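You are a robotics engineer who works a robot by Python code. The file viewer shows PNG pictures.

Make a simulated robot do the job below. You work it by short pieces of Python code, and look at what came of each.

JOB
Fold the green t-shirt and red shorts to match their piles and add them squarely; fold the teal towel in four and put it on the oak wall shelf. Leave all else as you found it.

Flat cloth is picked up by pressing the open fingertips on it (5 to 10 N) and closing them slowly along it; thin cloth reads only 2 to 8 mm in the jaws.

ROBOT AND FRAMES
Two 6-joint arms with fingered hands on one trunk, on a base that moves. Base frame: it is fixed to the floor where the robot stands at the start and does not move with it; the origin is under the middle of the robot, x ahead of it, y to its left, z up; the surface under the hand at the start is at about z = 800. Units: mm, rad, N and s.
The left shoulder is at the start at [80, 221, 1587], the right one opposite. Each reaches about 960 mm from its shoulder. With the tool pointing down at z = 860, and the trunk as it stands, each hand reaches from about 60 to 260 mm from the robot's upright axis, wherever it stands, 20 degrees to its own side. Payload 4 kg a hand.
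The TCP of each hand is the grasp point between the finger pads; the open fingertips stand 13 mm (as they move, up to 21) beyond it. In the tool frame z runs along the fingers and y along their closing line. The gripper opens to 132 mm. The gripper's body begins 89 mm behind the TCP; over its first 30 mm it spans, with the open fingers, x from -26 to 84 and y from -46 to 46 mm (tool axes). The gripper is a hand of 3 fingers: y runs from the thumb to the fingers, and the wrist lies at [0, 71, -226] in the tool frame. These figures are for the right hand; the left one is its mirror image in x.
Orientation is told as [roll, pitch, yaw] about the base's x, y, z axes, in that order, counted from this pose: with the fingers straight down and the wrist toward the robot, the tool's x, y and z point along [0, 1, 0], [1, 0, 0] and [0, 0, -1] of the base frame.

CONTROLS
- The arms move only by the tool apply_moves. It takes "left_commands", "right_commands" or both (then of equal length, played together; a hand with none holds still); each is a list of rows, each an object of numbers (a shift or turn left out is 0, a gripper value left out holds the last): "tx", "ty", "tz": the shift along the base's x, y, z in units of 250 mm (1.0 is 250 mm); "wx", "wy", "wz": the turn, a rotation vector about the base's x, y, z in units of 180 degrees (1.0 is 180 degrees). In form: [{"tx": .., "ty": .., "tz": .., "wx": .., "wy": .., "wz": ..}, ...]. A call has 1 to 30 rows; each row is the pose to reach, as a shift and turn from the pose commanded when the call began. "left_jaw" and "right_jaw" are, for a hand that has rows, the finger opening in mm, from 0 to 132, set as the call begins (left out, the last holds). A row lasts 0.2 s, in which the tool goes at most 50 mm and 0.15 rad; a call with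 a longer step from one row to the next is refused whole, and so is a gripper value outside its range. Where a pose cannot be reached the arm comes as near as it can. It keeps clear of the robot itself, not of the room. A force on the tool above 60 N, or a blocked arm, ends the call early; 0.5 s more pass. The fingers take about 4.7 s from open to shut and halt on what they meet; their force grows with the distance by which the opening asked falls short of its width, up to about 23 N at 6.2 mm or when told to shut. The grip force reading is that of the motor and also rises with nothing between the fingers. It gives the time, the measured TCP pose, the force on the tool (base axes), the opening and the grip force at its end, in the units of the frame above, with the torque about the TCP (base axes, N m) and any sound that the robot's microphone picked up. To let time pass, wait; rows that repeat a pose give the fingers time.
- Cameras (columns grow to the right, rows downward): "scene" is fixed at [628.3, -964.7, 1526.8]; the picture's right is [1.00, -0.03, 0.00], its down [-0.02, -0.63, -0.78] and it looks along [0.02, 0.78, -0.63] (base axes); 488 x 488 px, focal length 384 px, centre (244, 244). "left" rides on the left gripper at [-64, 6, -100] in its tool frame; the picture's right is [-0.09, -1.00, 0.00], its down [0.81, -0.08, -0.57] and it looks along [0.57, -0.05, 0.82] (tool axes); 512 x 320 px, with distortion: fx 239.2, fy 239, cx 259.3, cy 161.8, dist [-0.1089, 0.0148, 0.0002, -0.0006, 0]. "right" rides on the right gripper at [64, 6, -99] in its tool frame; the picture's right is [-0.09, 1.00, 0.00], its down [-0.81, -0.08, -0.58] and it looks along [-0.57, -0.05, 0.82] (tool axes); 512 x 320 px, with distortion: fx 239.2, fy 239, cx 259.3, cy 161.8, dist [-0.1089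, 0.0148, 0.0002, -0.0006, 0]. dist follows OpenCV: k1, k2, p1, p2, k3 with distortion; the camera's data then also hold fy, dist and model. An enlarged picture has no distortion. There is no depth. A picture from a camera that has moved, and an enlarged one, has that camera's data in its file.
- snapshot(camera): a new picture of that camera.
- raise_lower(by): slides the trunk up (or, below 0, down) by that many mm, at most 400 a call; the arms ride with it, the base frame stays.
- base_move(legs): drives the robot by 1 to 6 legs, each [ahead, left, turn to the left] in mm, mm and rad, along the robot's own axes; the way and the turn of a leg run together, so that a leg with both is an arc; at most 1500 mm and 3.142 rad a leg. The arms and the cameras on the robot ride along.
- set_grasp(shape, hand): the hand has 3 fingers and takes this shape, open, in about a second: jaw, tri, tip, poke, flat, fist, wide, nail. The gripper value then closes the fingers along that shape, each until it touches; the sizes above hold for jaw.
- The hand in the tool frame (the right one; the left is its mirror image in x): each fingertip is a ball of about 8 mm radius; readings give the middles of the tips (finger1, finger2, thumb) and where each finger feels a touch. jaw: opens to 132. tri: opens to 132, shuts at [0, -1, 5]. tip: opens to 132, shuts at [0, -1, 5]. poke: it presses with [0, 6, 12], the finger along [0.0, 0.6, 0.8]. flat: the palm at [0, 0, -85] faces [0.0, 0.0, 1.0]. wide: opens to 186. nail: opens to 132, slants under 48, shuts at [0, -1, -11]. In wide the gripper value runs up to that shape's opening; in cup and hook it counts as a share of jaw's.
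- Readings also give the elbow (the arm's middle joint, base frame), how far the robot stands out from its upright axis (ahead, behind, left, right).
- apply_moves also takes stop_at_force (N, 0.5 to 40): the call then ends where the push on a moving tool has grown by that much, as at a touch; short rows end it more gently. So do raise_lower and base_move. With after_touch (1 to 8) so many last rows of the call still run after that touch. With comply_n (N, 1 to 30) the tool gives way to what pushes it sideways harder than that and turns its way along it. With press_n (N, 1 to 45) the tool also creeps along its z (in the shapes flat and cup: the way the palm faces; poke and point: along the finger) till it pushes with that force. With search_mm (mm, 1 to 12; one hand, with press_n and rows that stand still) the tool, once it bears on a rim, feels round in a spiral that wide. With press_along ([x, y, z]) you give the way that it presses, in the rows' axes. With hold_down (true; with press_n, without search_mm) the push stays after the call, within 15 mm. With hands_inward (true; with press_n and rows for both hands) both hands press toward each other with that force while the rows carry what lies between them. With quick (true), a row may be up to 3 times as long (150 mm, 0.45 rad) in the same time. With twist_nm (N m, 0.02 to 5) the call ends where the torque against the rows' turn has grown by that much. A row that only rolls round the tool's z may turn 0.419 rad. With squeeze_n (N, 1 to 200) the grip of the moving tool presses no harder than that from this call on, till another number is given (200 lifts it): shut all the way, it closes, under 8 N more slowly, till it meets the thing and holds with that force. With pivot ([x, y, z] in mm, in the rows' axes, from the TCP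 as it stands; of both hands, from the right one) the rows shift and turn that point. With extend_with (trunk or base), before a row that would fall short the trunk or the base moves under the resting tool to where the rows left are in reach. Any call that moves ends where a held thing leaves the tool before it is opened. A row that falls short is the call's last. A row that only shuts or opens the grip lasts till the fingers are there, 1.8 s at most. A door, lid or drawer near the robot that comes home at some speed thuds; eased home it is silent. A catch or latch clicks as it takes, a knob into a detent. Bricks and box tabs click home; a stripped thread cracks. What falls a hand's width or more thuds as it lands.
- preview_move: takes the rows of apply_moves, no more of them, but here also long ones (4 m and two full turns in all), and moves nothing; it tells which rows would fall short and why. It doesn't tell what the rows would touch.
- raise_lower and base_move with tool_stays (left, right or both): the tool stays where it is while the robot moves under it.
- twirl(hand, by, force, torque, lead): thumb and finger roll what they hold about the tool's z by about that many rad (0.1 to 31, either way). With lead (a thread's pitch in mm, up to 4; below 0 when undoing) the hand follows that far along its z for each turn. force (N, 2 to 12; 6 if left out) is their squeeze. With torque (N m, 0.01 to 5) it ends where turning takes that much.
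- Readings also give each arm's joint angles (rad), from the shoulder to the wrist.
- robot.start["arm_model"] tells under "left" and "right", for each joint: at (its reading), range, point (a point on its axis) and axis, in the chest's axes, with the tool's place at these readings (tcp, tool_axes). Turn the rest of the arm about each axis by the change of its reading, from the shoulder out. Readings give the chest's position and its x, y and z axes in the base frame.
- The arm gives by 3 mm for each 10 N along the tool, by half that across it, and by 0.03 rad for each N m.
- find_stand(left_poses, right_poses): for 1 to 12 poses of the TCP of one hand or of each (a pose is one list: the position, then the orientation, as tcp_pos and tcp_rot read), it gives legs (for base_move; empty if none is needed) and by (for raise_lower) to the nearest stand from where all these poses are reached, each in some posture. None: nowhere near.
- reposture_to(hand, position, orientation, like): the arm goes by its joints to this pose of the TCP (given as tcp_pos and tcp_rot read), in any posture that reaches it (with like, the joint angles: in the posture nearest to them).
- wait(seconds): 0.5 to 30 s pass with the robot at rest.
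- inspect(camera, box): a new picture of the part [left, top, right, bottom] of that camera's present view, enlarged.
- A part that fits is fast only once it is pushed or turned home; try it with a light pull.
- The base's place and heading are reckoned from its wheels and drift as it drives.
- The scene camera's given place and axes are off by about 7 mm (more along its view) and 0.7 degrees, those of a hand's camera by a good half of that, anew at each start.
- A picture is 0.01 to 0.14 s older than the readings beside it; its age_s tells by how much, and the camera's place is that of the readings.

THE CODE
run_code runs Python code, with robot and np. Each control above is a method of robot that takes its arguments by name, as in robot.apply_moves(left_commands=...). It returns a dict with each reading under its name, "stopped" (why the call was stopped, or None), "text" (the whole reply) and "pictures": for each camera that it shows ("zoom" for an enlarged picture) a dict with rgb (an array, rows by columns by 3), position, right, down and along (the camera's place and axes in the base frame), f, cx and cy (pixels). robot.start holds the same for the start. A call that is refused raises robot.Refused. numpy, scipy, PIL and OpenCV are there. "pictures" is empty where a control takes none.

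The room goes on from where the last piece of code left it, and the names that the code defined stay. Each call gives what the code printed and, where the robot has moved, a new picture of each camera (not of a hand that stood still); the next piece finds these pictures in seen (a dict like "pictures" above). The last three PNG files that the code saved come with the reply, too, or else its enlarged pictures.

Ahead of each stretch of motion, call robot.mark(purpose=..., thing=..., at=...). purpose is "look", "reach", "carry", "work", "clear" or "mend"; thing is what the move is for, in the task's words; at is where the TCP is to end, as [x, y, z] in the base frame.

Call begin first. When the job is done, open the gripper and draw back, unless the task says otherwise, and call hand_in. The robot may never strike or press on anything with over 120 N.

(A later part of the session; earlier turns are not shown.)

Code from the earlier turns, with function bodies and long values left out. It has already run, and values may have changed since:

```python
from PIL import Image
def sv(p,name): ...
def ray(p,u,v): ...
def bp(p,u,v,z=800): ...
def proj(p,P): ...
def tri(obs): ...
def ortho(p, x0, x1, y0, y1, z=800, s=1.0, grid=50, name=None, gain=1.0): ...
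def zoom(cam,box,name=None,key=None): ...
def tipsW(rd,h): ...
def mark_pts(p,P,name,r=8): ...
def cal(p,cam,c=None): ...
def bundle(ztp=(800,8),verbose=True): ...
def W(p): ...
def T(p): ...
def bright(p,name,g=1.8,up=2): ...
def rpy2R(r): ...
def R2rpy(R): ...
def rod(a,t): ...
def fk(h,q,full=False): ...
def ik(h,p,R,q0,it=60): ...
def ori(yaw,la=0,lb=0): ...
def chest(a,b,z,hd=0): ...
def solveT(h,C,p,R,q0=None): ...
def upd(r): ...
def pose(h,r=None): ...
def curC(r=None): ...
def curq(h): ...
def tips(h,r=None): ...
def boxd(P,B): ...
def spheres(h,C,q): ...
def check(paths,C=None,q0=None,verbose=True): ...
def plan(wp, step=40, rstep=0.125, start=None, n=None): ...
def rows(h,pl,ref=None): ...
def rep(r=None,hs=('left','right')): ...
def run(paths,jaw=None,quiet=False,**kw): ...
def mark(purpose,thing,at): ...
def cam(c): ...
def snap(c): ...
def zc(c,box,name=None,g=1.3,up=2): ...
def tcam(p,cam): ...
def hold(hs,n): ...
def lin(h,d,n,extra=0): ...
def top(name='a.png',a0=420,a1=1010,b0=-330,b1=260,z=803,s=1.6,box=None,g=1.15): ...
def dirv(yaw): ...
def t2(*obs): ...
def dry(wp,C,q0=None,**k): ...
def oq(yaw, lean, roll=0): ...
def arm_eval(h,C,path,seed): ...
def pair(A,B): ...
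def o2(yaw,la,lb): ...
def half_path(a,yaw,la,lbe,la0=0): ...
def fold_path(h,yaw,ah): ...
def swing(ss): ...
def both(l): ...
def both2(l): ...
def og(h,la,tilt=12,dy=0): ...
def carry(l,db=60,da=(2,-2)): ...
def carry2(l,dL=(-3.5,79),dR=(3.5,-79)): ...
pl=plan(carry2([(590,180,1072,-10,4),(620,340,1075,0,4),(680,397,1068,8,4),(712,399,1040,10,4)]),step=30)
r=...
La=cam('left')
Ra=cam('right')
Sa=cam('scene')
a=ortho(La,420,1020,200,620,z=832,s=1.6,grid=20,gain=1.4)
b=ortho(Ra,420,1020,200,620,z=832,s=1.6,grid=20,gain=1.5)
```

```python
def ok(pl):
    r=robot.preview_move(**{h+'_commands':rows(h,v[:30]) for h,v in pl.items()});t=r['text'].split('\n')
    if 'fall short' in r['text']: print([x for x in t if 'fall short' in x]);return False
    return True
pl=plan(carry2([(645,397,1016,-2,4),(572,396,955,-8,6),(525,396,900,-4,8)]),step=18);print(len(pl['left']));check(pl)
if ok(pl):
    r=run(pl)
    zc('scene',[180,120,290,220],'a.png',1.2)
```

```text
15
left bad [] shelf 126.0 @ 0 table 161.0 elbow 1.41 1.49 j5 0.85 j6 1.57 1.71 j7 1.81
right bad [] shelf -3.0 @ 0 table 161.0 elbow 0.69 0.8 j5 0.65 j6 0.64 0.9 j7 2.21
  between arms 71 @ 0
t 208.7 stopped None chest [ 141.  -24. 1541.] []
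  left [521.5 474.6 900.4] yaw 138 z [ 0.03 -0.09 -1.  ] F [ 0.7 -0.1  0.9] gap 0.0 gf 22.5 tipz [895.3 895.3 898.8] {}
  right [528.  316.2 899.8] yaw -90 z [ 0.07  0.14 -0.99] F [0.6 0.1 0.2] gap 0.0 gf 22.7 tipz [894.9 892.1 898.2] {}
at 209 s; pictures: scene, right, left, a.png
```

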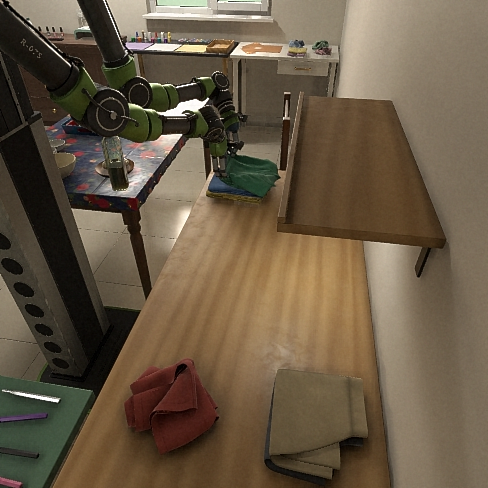

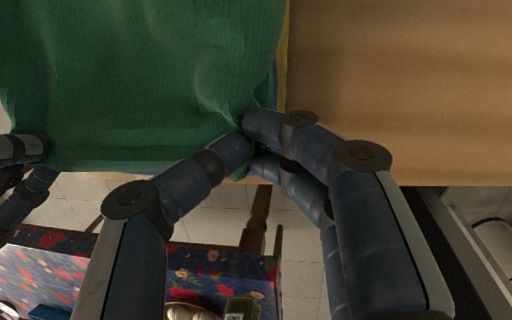

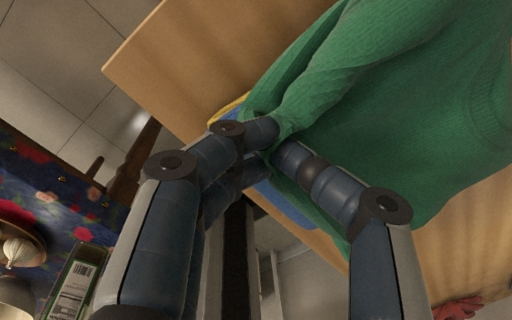

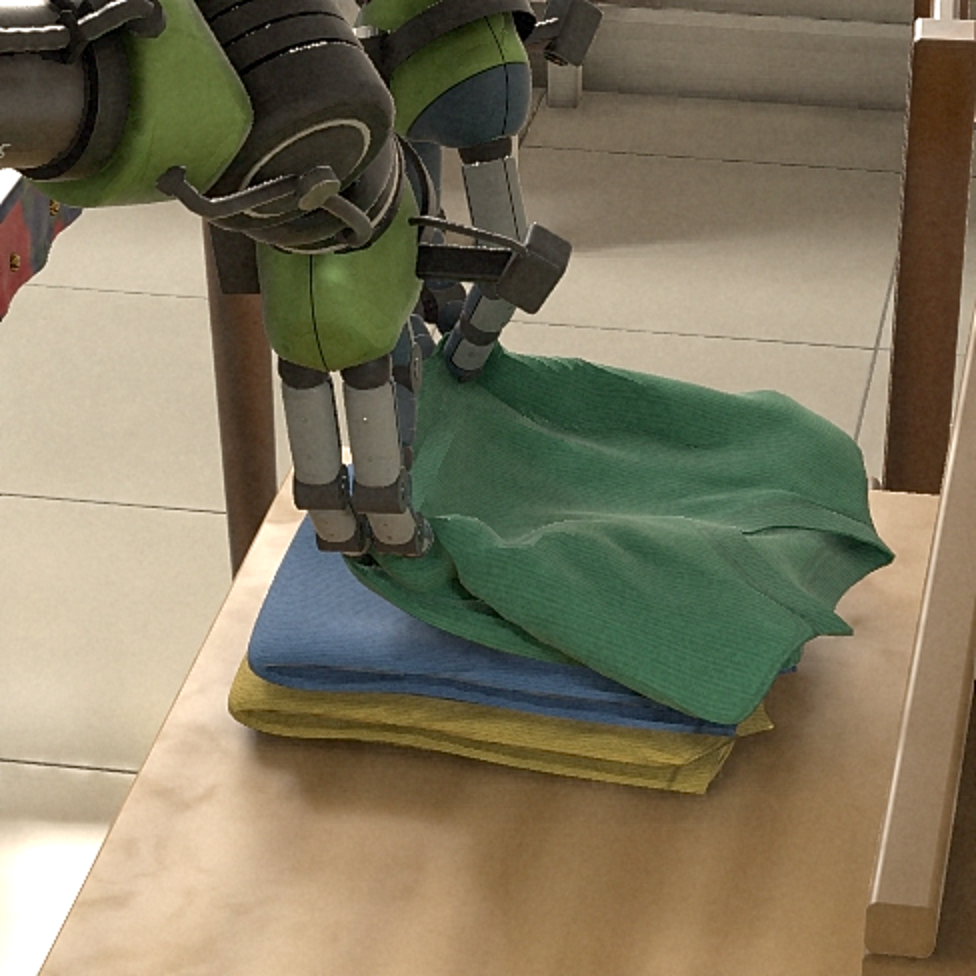

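```python
pl=plan(carry2([(503,397,876,-2,9),(490,397,858,0,10)]),step=10);check(pl)
r=run(pl)
zc('scene',[190,130,290,220],'a.png',1.2);p=top('b.png',a0=440,a1=760,b0=240,b1=560,z=848,s=2.6)
```

```text
left bad [] shelf 284.0 @ 0 table 118.0 elbow 1.3 1.4 j5 0.84 j6 1.63 1.65 j7 1.47
right bad [] shelf 189.0 @ 0 table 117.0 elbow 0.69 0.77 j5 0.73 j6 0.44 0.62 j7 2.15
  between arms 85 @ 0
t 211.7 stopped None chest [ 141.  -26. 1541.] []
  left [487.5 476.1 860.2] yaw 138 z [ 0.13 -0.12 -0.98] F [ 2.4 -1.1  7.5] gap 0.0 gf 22.8 tipz [855.6 854.1 859.8] {}
  right [495.3 318.7 861.5] yaw -89 z [ 0.14  0.18 -0.97] F [ 3.6 -0.1  6.7] gap 0.0 gf 23.2 tipz [857.4 852.9 860.3] {}
at 213 s; pictures: scene, right, left, a.png, b.png
```

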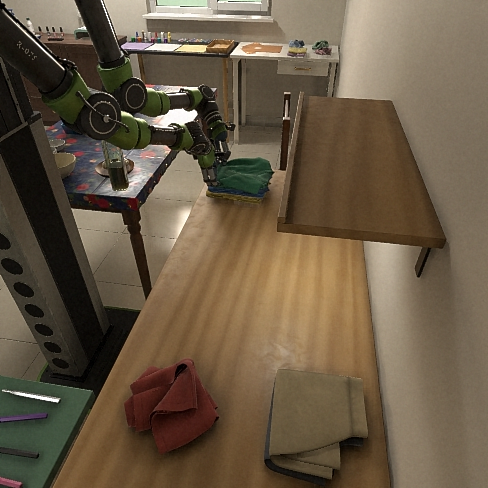

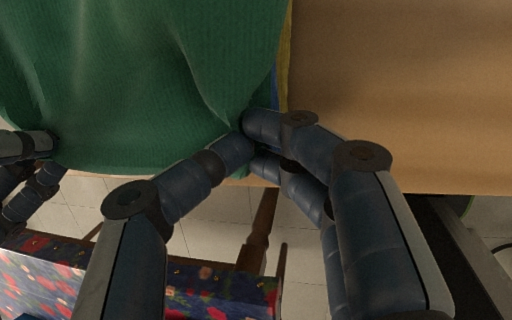

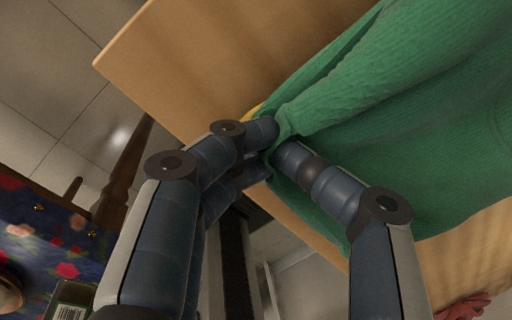

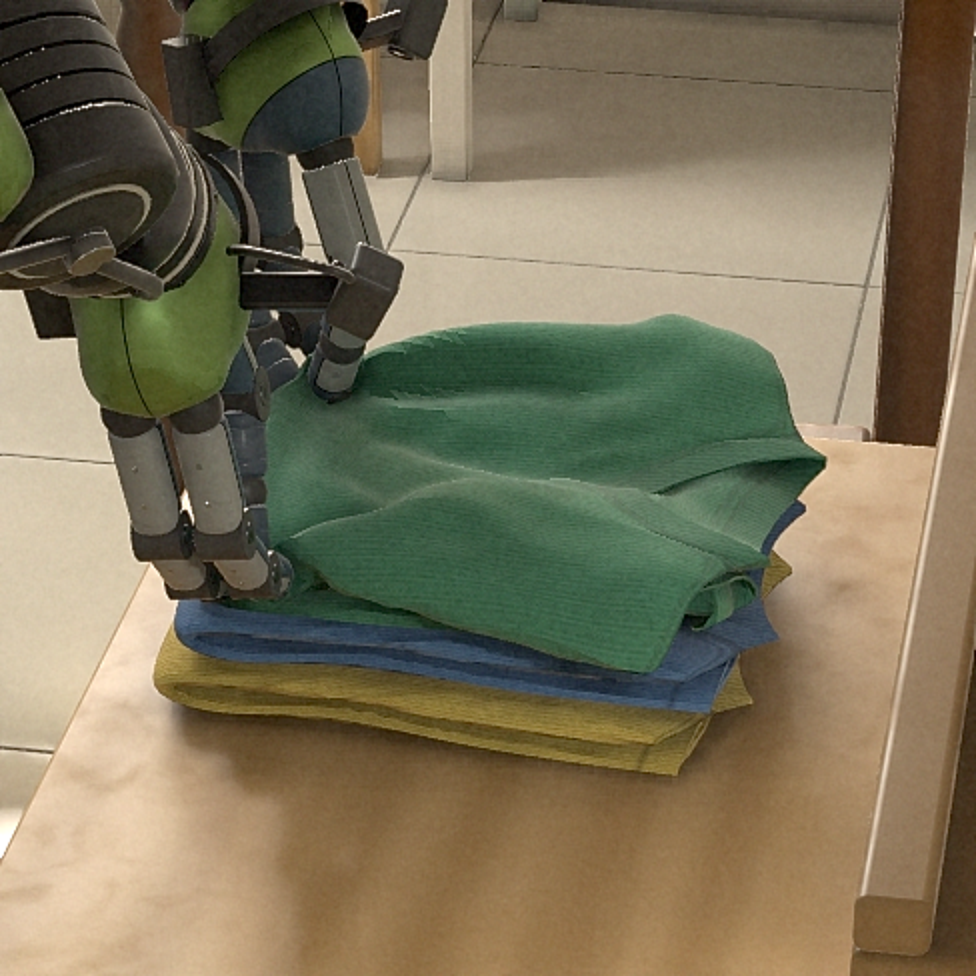

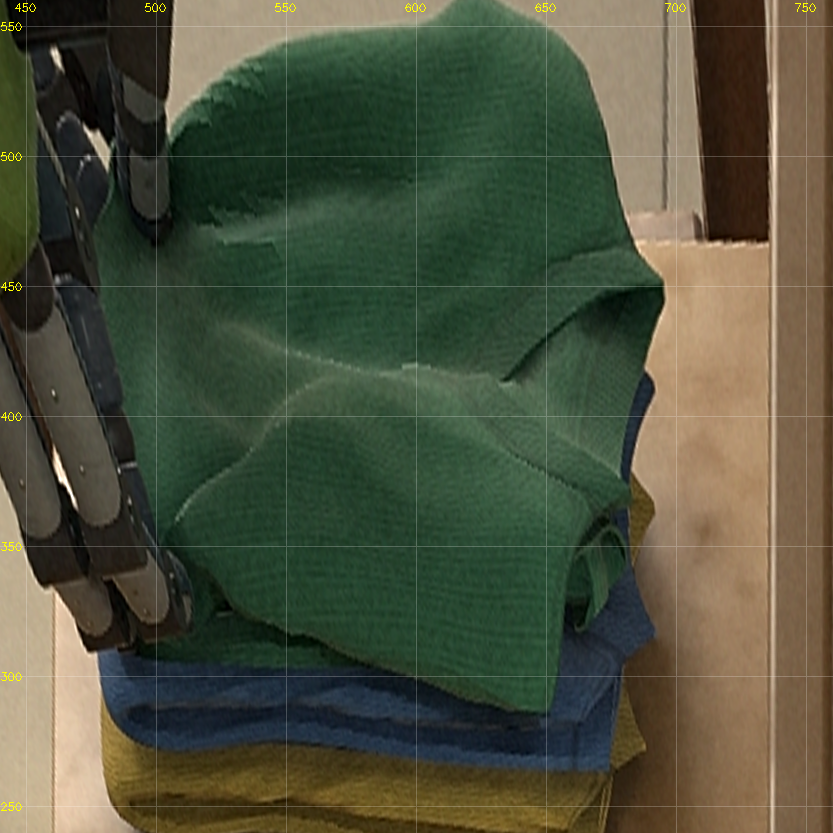

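```python
mark('clear','green t-shirt',(590,500,960))
r=run({'left':lin('left',(0,1,2.5),3,1),'right':lin('right',(0,-1,2.5),3,1)},jaw={'left':20,'right':20},quiet=True)
pl=plan({'left':[((484,482,895),oq(138,10)),((560,520,965),ori(140,15))],'right':[((493,311,895),og('right',10)),((590,310,965),ori(-92,28))]},step=28);check(pl)
if ok(pl): r=run(pl)
zs=zc('scene',[190,130,290,220],'a.png',1.2)
La=cam('left');Ra=cam('right')
a=ortho(La,440,740,260,560,z=858,s=2,grid=20,gain=1.4);b=ortho(Ra,440,740,260,560,z=858,s=2,grid=20,gain=1.6);Image.fromarray(np.hstack([a,b])).save('b.png')
```

```text
left bad [] shelf 264.0 @ 6 table 137.0 elbow 1.36 1.56 j5 0.91 j6 1.61 1.72 j7 1.44
right bad [] shelf 154.0 @ 6 table 136.0 elbow 0.86 1.1 j5 0.63 j6 0.51 0.65 j7 2.52
  between arms 60 @ 3
t 218.8 stopped None chest [ 141.  -24. 1541.] []
  left [560.8 520.7 964.3] yaw 139 z [ 0.25  0.01 -0.97] F [-0.2  0.7 -0.2] gap 18.8 gf 0.1 tipz [957.9 953.2 964.4] {}
  right [590.1 309.6 964. ] yaw -92 z [ 0.47  0.   -0.88] F [ 1.1 -0.2  0.3] gap 21.4 gf 0.0 tipz [965.5 953.2 960.7] {}
at 219 s; pictures: scene, right, left, a.png, b.png
```

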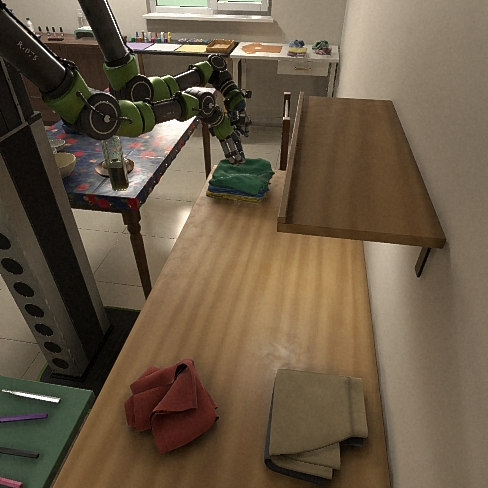

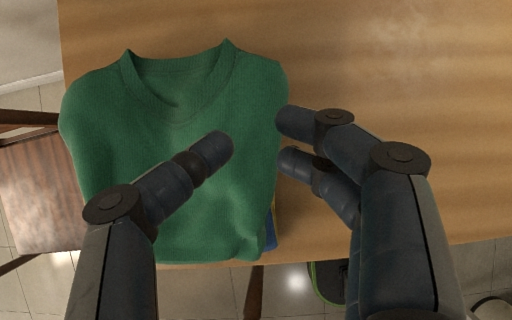

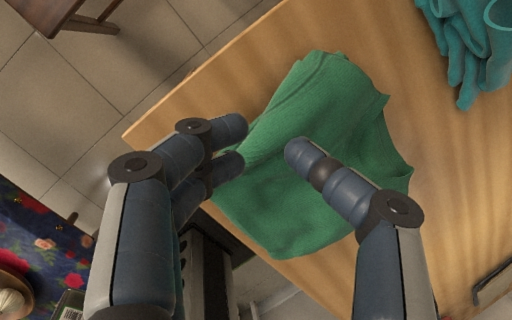

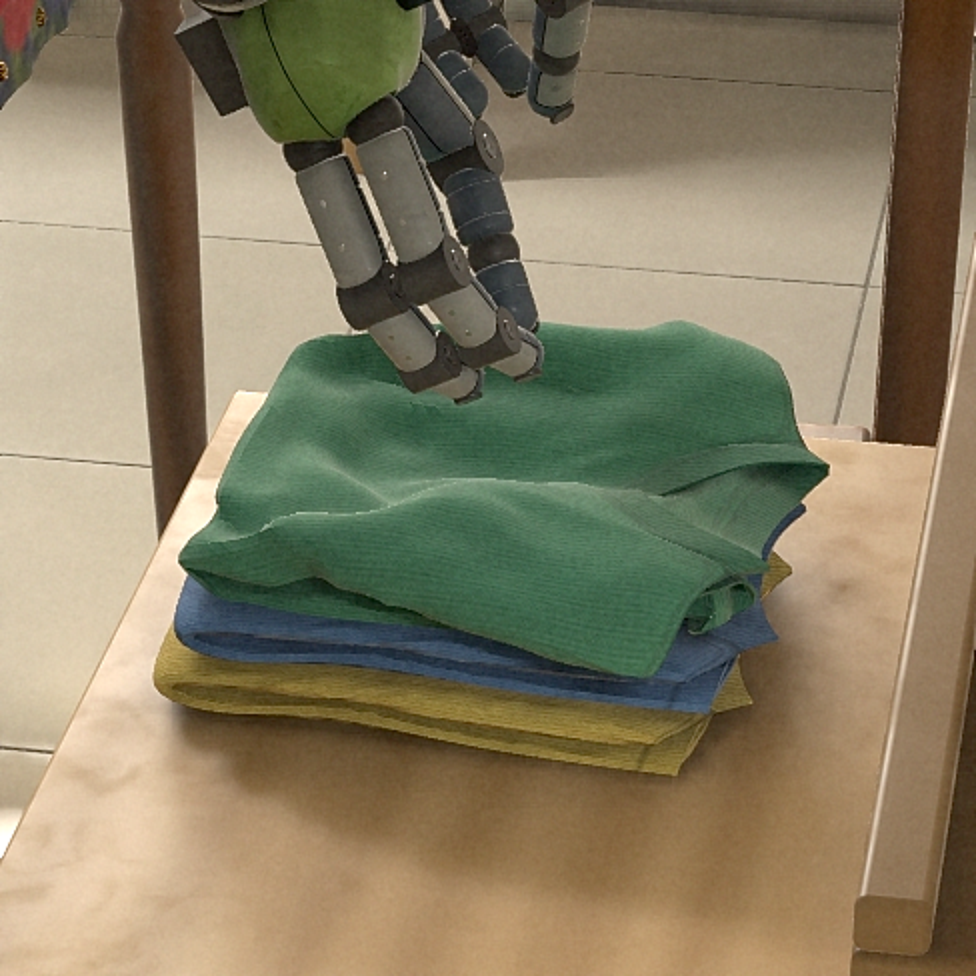

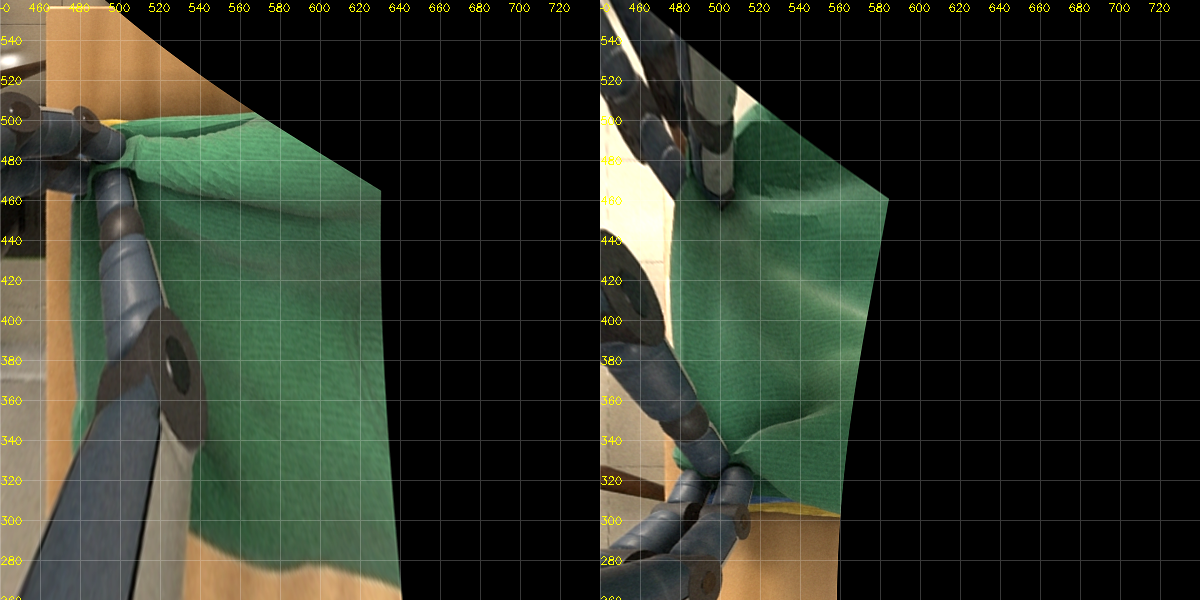

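```python
rep()
pl_=snap('left'); pr_=snap('right')
ortho(pl_,400,760,220,580,855,2.5,50,'ol.png',1.3)
ortho(pr_,400,760,220,580,855,2.5,50,'or.png',1.3)
top('ts.png',400,760,220,580,855,2.5)
```

```text
t 218.8 stopped None chest [ 141.  -24. 1541.] []
  left [560.8 520.7 964.3] yaw 139 z [ 0.25  0.01 -0.97] F [-0.2  0.7 -0.2] gap 18.8 gf 0.1 tipz [957.9 953.2 964.4] {}
  right [590.1 309.6 964. ] yaw -92 z [ 0.47  0.   -0.88] F [ 1.1 -0.2  0.3] gap 21.4 gf 0.0 tipz [965.5 953.2 960.7] {}
at 219 s; pictures: ol.png, or.png, ts.png
```

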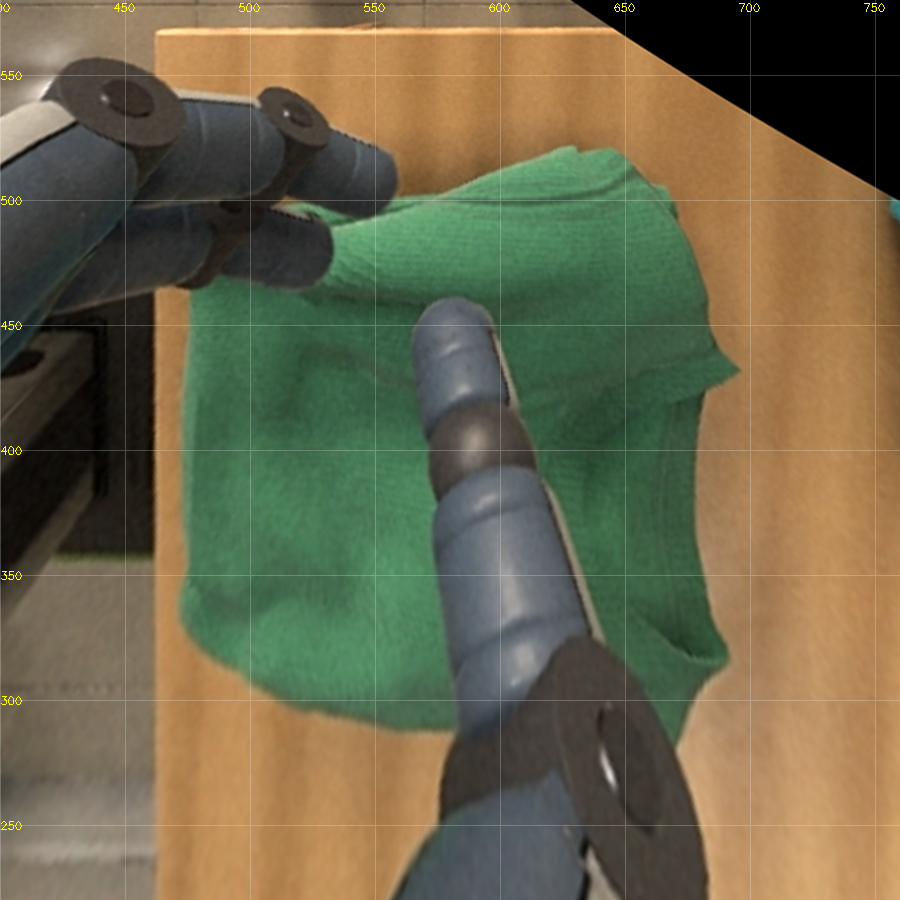

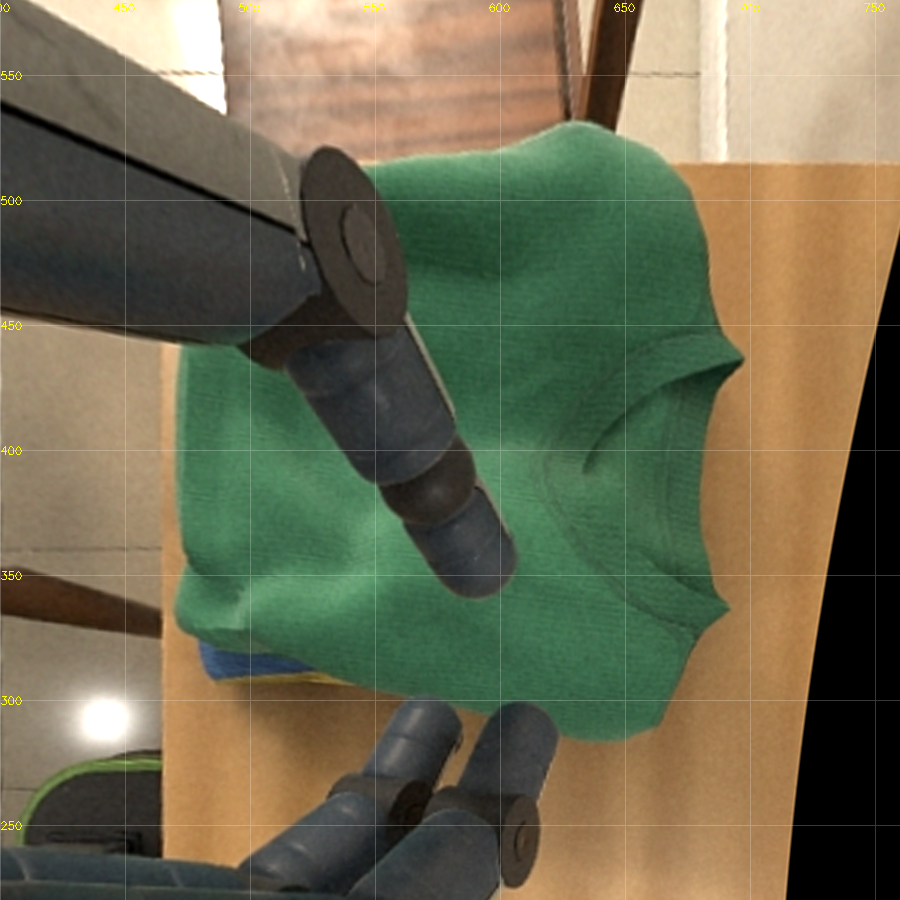

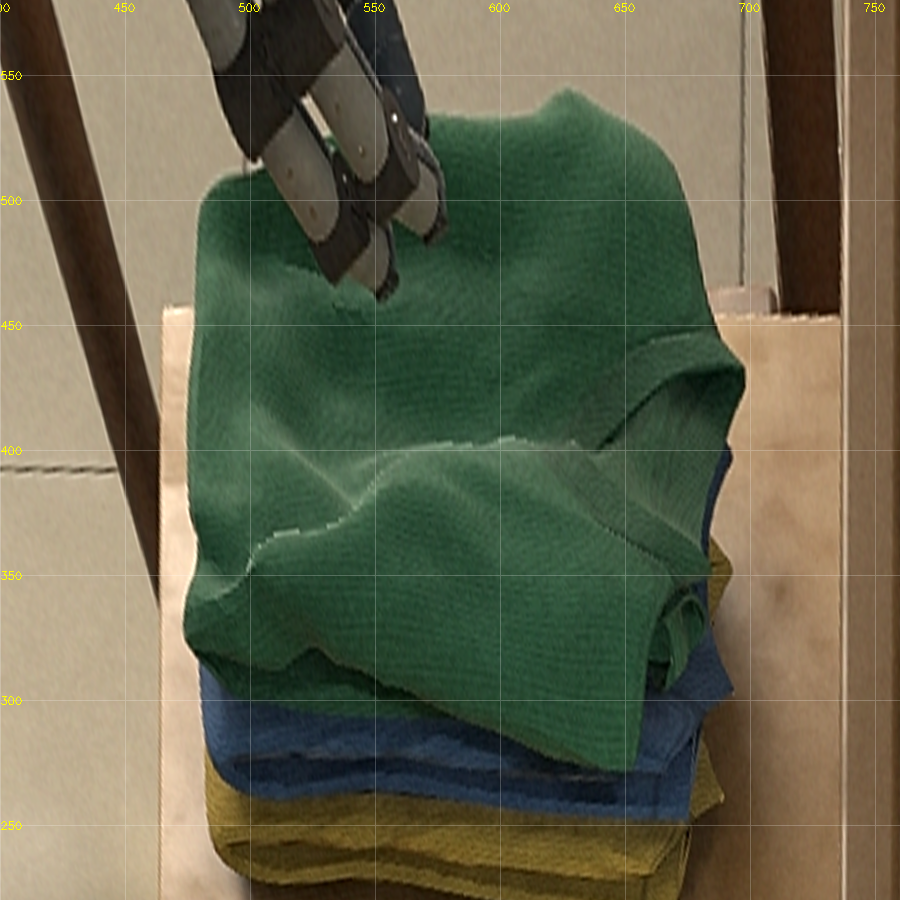

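```python
ps=snap('scene')
for nm,p in (('s',ps),('l',pl_),('r',pr_)):
    print(nm,[np.round(proj(p,np.array(x,float)),0) for x in ([469,308,842],[690,308,842],[690,485,842],[469,485,842])])
from PIL import Image
Image.fromarray(pl_['rgb']).resize((1024,640),Image.LANCZOS).save('l2.png')
Image.fromarray(pr_['rgb']).resize((1024,640),Image.LANCZOS).save('r2.png')
zs=zc('scene',[195,120,285,210],'zs.png',1.3)
```

```text
s [array([206., 188.]), array([269., 193.]), array([274., 169.]), array([217., 165.])]
l [array([278., 261.]), array([407., 169.]), array([360.,  54.]), array([191., 183.])]
r [array([279., 253.]), array([257.,  40.]), array([95., 67.]), array([128., 260.])]
at 219 s; pictures: l2.png, r2.png, zs.png
```

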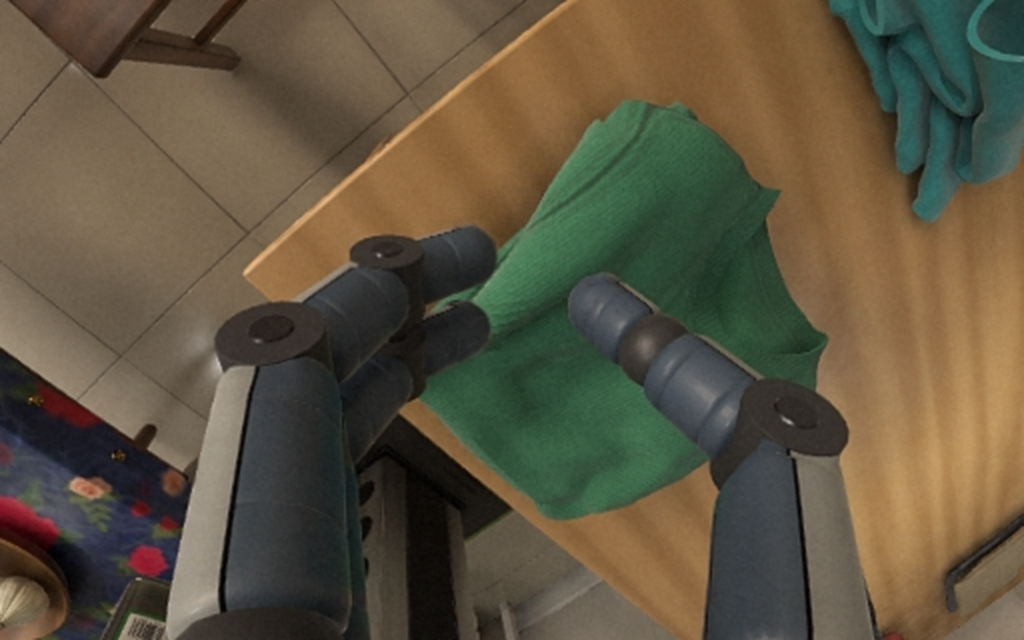

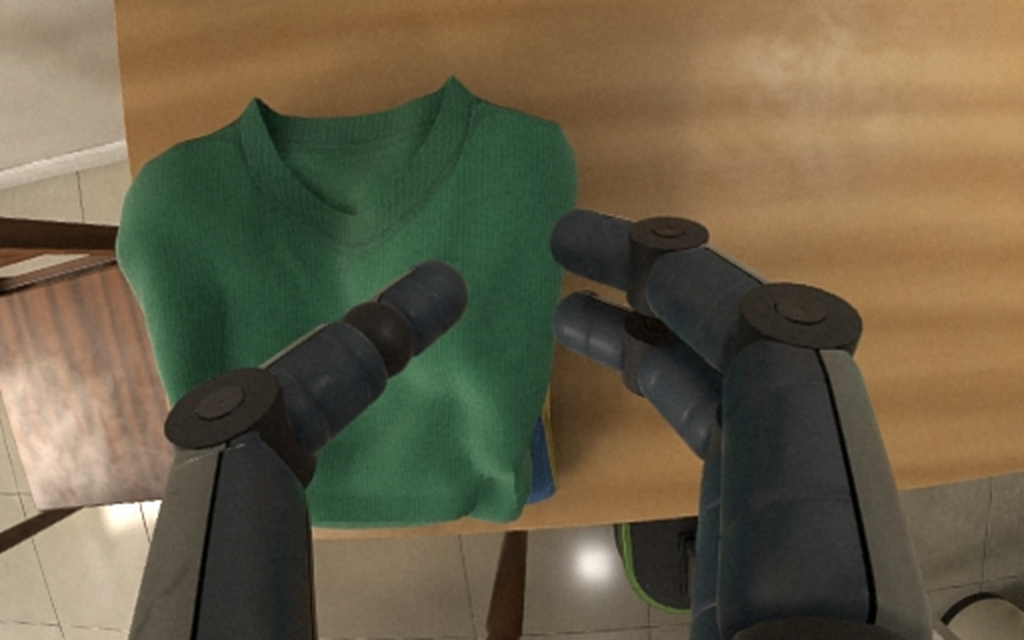

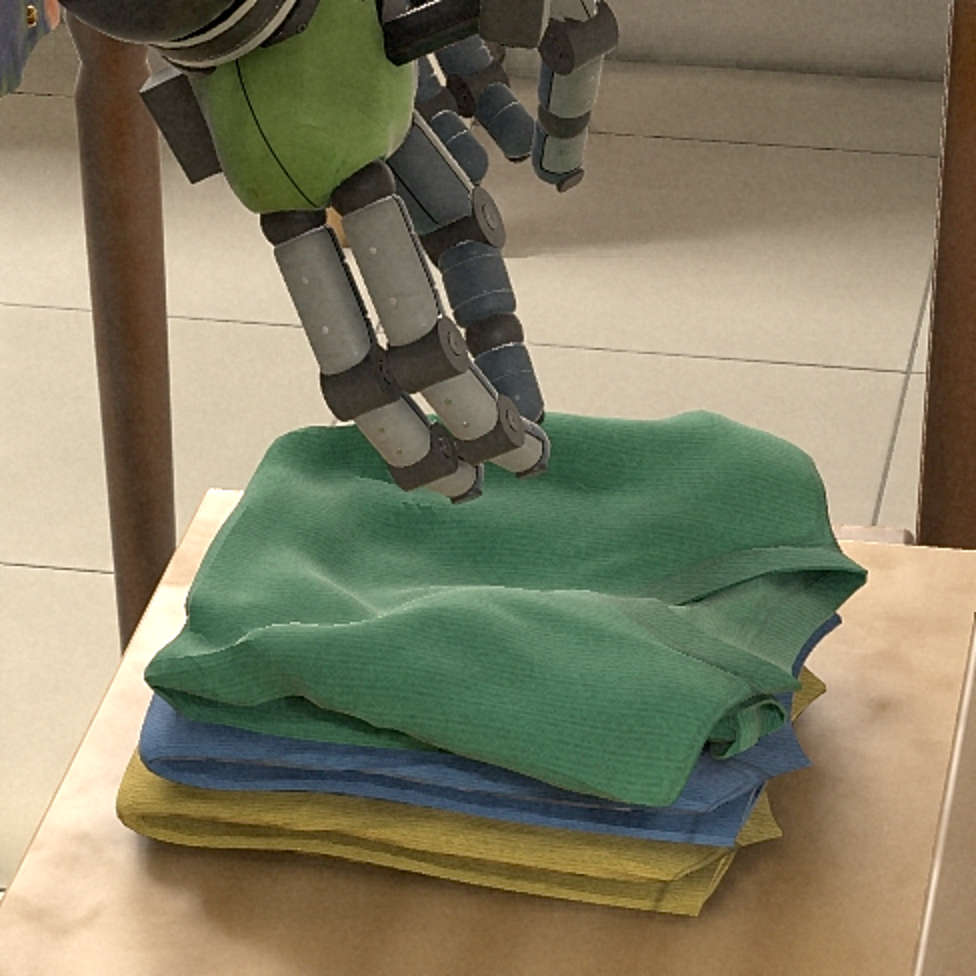

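```python
def L2(u,v): return (pl_,u/2-0.25,v/2-0.25)
def R2(u,v): return (pr_,u/2-0.25,v/2-0.25)
def S2(u,v): return (zs,u/2-0.25,v/2-0.25)
print('collar+b',tri([L2(780,191),R2(255,98),S2(866,572)]))
print('collar-b',tri([L2(828,338),R2(453,76),S2(800,686)]))
print('sh -b top',tri([R2(562,127),S2(727,716)]))
print('sh -b low',tri([R2(578,180),S2(672,806)]))
print('sh +b peak',tri([R2(118,250),S2(705,412)]), tri([R2(118,250),S2(705,412),L2(630,102)]))
print('sh +b corner',tri([R2(135,180),S2(805,455)]), tri([R2(135,180),S2(805,455),L2(682,104)]))
print('near -b',tri([R2(515,520),S2(146,678),L2(548,518)]))
print('blue corner',tri([R2(552,497),S2(143,757)]))
print('V bottom',tri([R2(355,212),S2(675,605)]))
```

```text
collar+b (array([696.4, 433.5, 855.7]), [1.8, 2.1, 1.8])
collar-b (array([685.7, 332.8, 867.2]), [1.6, 1.5, 1.2])
sh -b top (array([662.1, 290.8, 875.2]), [6.3, 6.3])
sh -b low (array([645.1, 284. , 845.9]), [7.4, 7.4])
sh +b peak (array([631.3, 517.2, 867.5]), [0.0, 0.0]) (array([634.8, 520.6, 866.6]), [3.6, 3.9, 7.4])
sh +b corner (array([667.8, 510.7, 856.9]), [0.2, 0.2]) (array([666.7, 505.6, 860.1]), [1.4, 1.8, 1.7])
near -b (array([471.7, 329.9, 853.1]), [2.0, 2.1, 0.4])
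blue corner (array([473.7, 310.9, 834.3]), [2.2, 2.2])
V bottom (array([636. , 390.5, 858.8]), [2.6, 2.6])
at 219 s; pictures: none, as the robot has not moved
```

```python
print({h:np.round(tips(h),1) for h in ('left','right')})
def thumb_off(h):
    p,R=pose(h); t=np.array(tips(h))[2]; return R.T@(t-p)
print(type(pose('left')[1]))
oL=thumb_off('left'); oR=thumb_off('right'); print(oL,oR)
RL=ori(95,20,-12); RR=ori(-92,22,12)
def at(t,R,o): return (np.array(t,float)-R@o,R)
wp={'left':[at([620,552,900],RL,oL),at([630,550,853],RL,oL)],'right':[at([625,258,900],RR,oR),at([635,258,850],RR,oR)]}
p1=plan(wp); print(check(p1)); print(ok(p1))
```

```text
{'left': array([[555.6, 542. , 957.9],
       [541.8, 523. , 953.2],
       [575.7, 508.5, 964.4]]), 'right': array([[601.6, 290. , 965.5],
       [581.9, 292.6, 953.2],
       [592.4, 328.8, 960.7]])}
<class 'numpy.ndarray'>
[  0.1 -19.    3.6] [ -0.2 -19.2   4. ]
left bad [(6, np.float64(0.08)), (7, np.float64(0.17)), (8, np.float64(0.22))] shelf 267.0 @ 0 table 136.0 elbow 0.03 1.46 j5 0.93 j6 1.59 1.8 j7 1.37
right bad [] shelf 146.0 @ 3 table 101.0 elbow 0.63 1.17 j5 1.13 j6 0.36 0.65 j7 2.47
  between arms 76 @ 0
{'left': array([ 0.96371337,  0.85355688,  0.        ,  0.03491   ,  0.70594423,
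       -1.59035898,  0.28671935]), 'right': array([-0.82962885,  0.47665531,  0.        ,  0.63115169,  1.1284271 ,
       -0.3592707 ,  1.36362811])}
['left hand would fall short: row 7, 8, 9 (row 7: the arm is stretched; short by 12.0 mm and 0.07 rad; the last pose is in reach with the trunk moved by -100.0 mm; with extend_with the robot looks for a place from which the rows are in reach)']
False
at 219 s; pictures: scene
```

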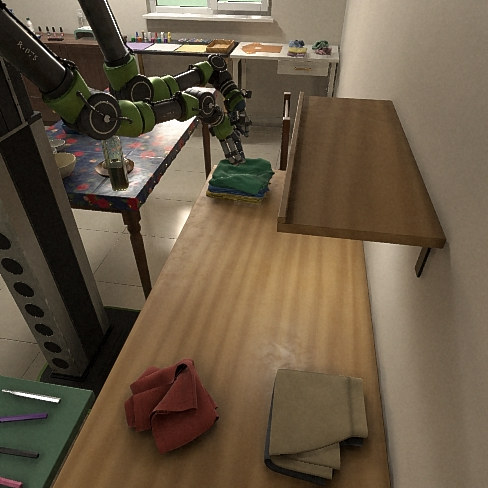

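```python
wp={'left':[at([630,552,953],RL,oL)],'right':[at([635,256,950],RR,oR)]}
p1=plan(wp); check(p1); o=ok(p1); print(o)
if o:
    mark('reach','green t-shirt shoulders',[635,256,850])
    run(p1)
    r=robot.raise_lower(by=-100); upd(r); rep()
    print({h:np.round(tips(h),1) for h in ('left','right')})
```

```text
left bad [] shelf 264.0 @ 0 table 205.0 elbow 0.55 1.47 j5 0.93 j6 1.65 1.88 j7 1.38
right bad [] shelf 118.0 @ 7 table 201.0 elbow 1.02 1.19 j5 0.56 j6 0.63 0.64 j7 2.48
  between arms 77 @ 0
True
t 221.0 stopped None chest [ 142.  -24. 1541.] []
  left [628.5 572.3 951.4] yaw 93 z [ 0.34 -0.21 -0.92] F [-0.4  0.2  0.5] gap 18.8 gf 0.1 tipz [946.3 938.  952.5] {}
  right [634.1 236.5 949.4] yaw -90 z [ 0.38  0.2  -0.91] F [0.6 0.4 0.3] gap 21.4 gf 0.0 tipz [945.8 936.3 949.8] {}
t 222.9 stopped None chest [ 141.  -24. 1441.] []
  left [627.9 572.3 852. ] yaw 93 z [ 0.34 -0.21 -0.92] F [0.1 0.9 0.5] gap 18.8 gf 0.0 tipz [846.9 838.6 853.1] {}
  right [633.8 236.3 849.6] yaw -90 z [ 0.38  0.2  -0.91] F [0.9 0.1 0.5] gap 21.4 gf 0.1 tipz [846.  836.5 850. ] {}
{'left': array([[640.1, 590.8, 846.9],
       [618. , 586.7, 838.6],
       [629.9, 553.1, 853.1]]), 'right': array([[646.1, 217.4, 846. ],
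       [625.1, 221.3, 836.5],
       [635.1, 255.9, 850. ]])}
at 223 s; pictures: scene, right, left
```

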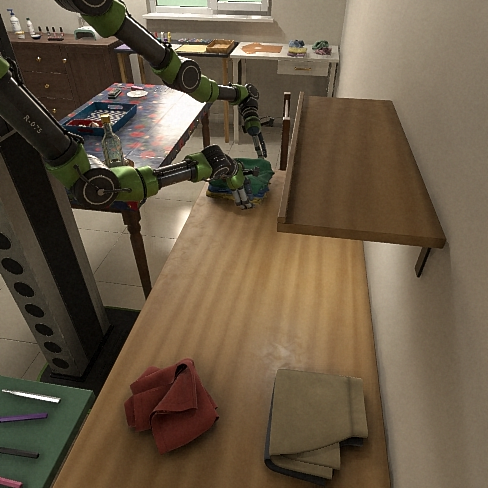

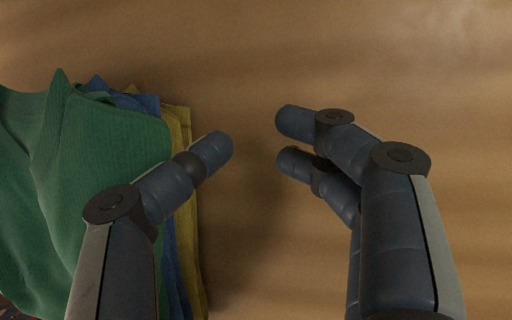

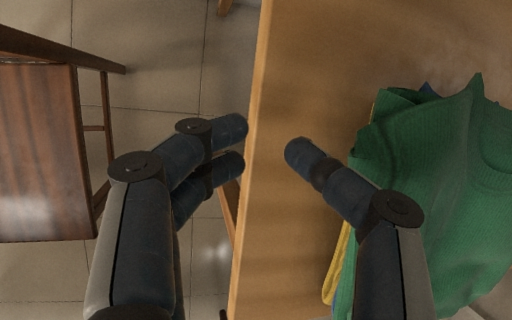

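```python
zl=zc('left',[310,60,510,260],'zl.png',1.4)
zr=zc('right',[30,40,250,260],'zr.png',1.4)
ortho(cam('left'),440,740,380,600,845,3,50,'ol.png',1.4)
```

```text
at 223 s; pictures: zl.png, zr.png, ol.png
```

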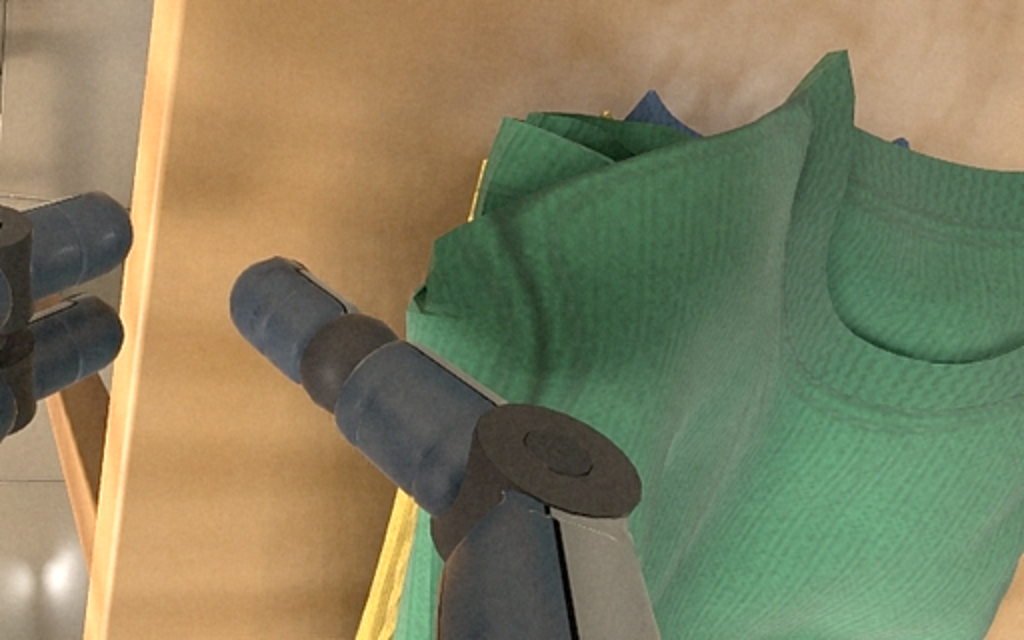

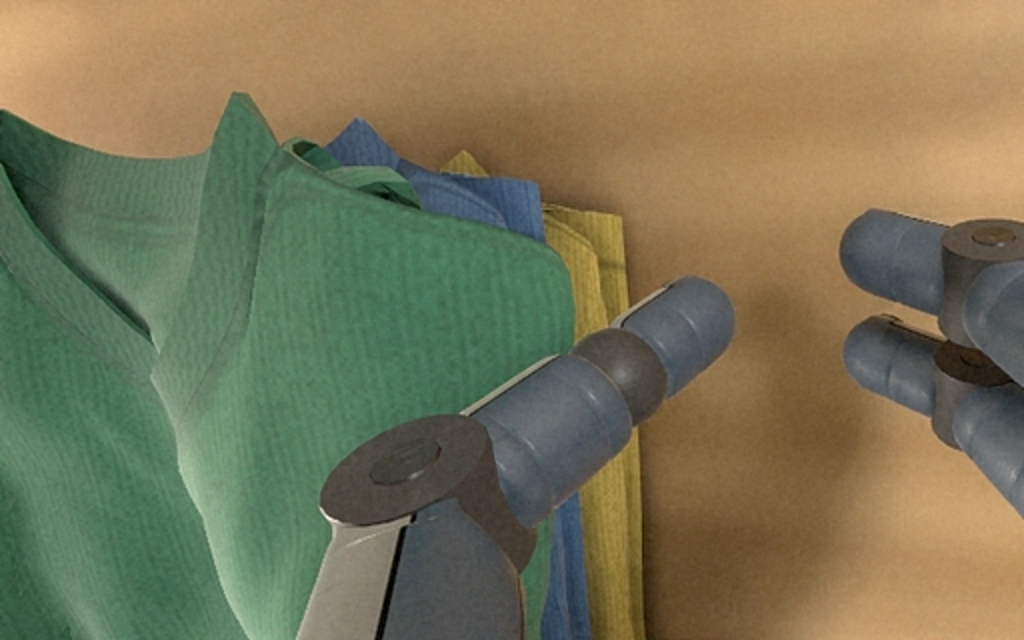

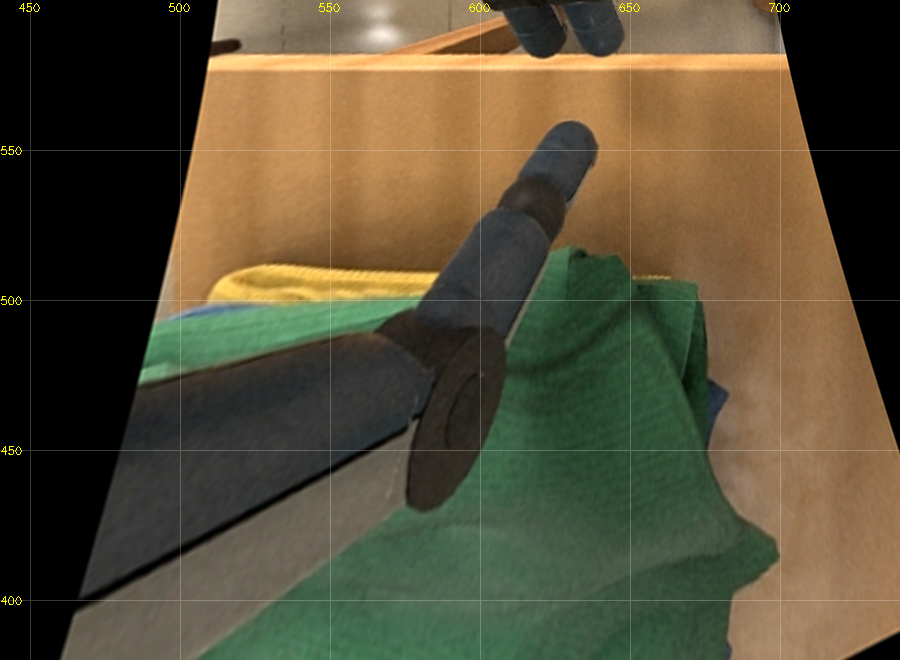

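```python
wp={'left':[at([632,492,854],RL,oL)],'right':[at([637,302,851],RR,oR)]}
p1=plan(wp,step=8); check(p1)
mark('work','green t-shirt shoulders',[637,283,851])
run(p1,stop_at_force=4)
pl2=snap('left'); pr2=snap('right')
zs=zc('scene',[195,120,285,210],'zs.png',1.3)
zl=zc('left',[280,40,510,260],'zl.png',1.4)
zr=zc('right',[30,40,260,260],'zr.png',1.4)
```

```text
left bad [] shelf 286.0 @ 9 table 105.0 elbow 0.57 0.96 j5 0.86 j6 1.88 1.94 j7 0.74
right bad [] shelf 174.0 @ 9 table 101.0 elbow 1.01 1.18 j5 0.55 j6 0.56 0.63 j7 2.02
  between arms 151 @ 9
t 226.8 stopped None chest [ 141.  -24. 1441.] []
  left [629.3 509.7 853.7] yaw 93 z [ 0.34 -0.21 -0.92] F [0.7 1.2 0.6] gap 19.6 gf 0.0 tipz [848.6 840.3 854.8] {}
  right [635.9 282.7 850.5] yaw -89 z [ 0.37  0.21 -0.91] F [ 0.9 -0.4  0.1] gap 21.4 gf 0.1 tipz [846.8 837.3 851. ] {}
at 227 s; pictures: scene, right, left, zs.png, zl.png, zr.png
```

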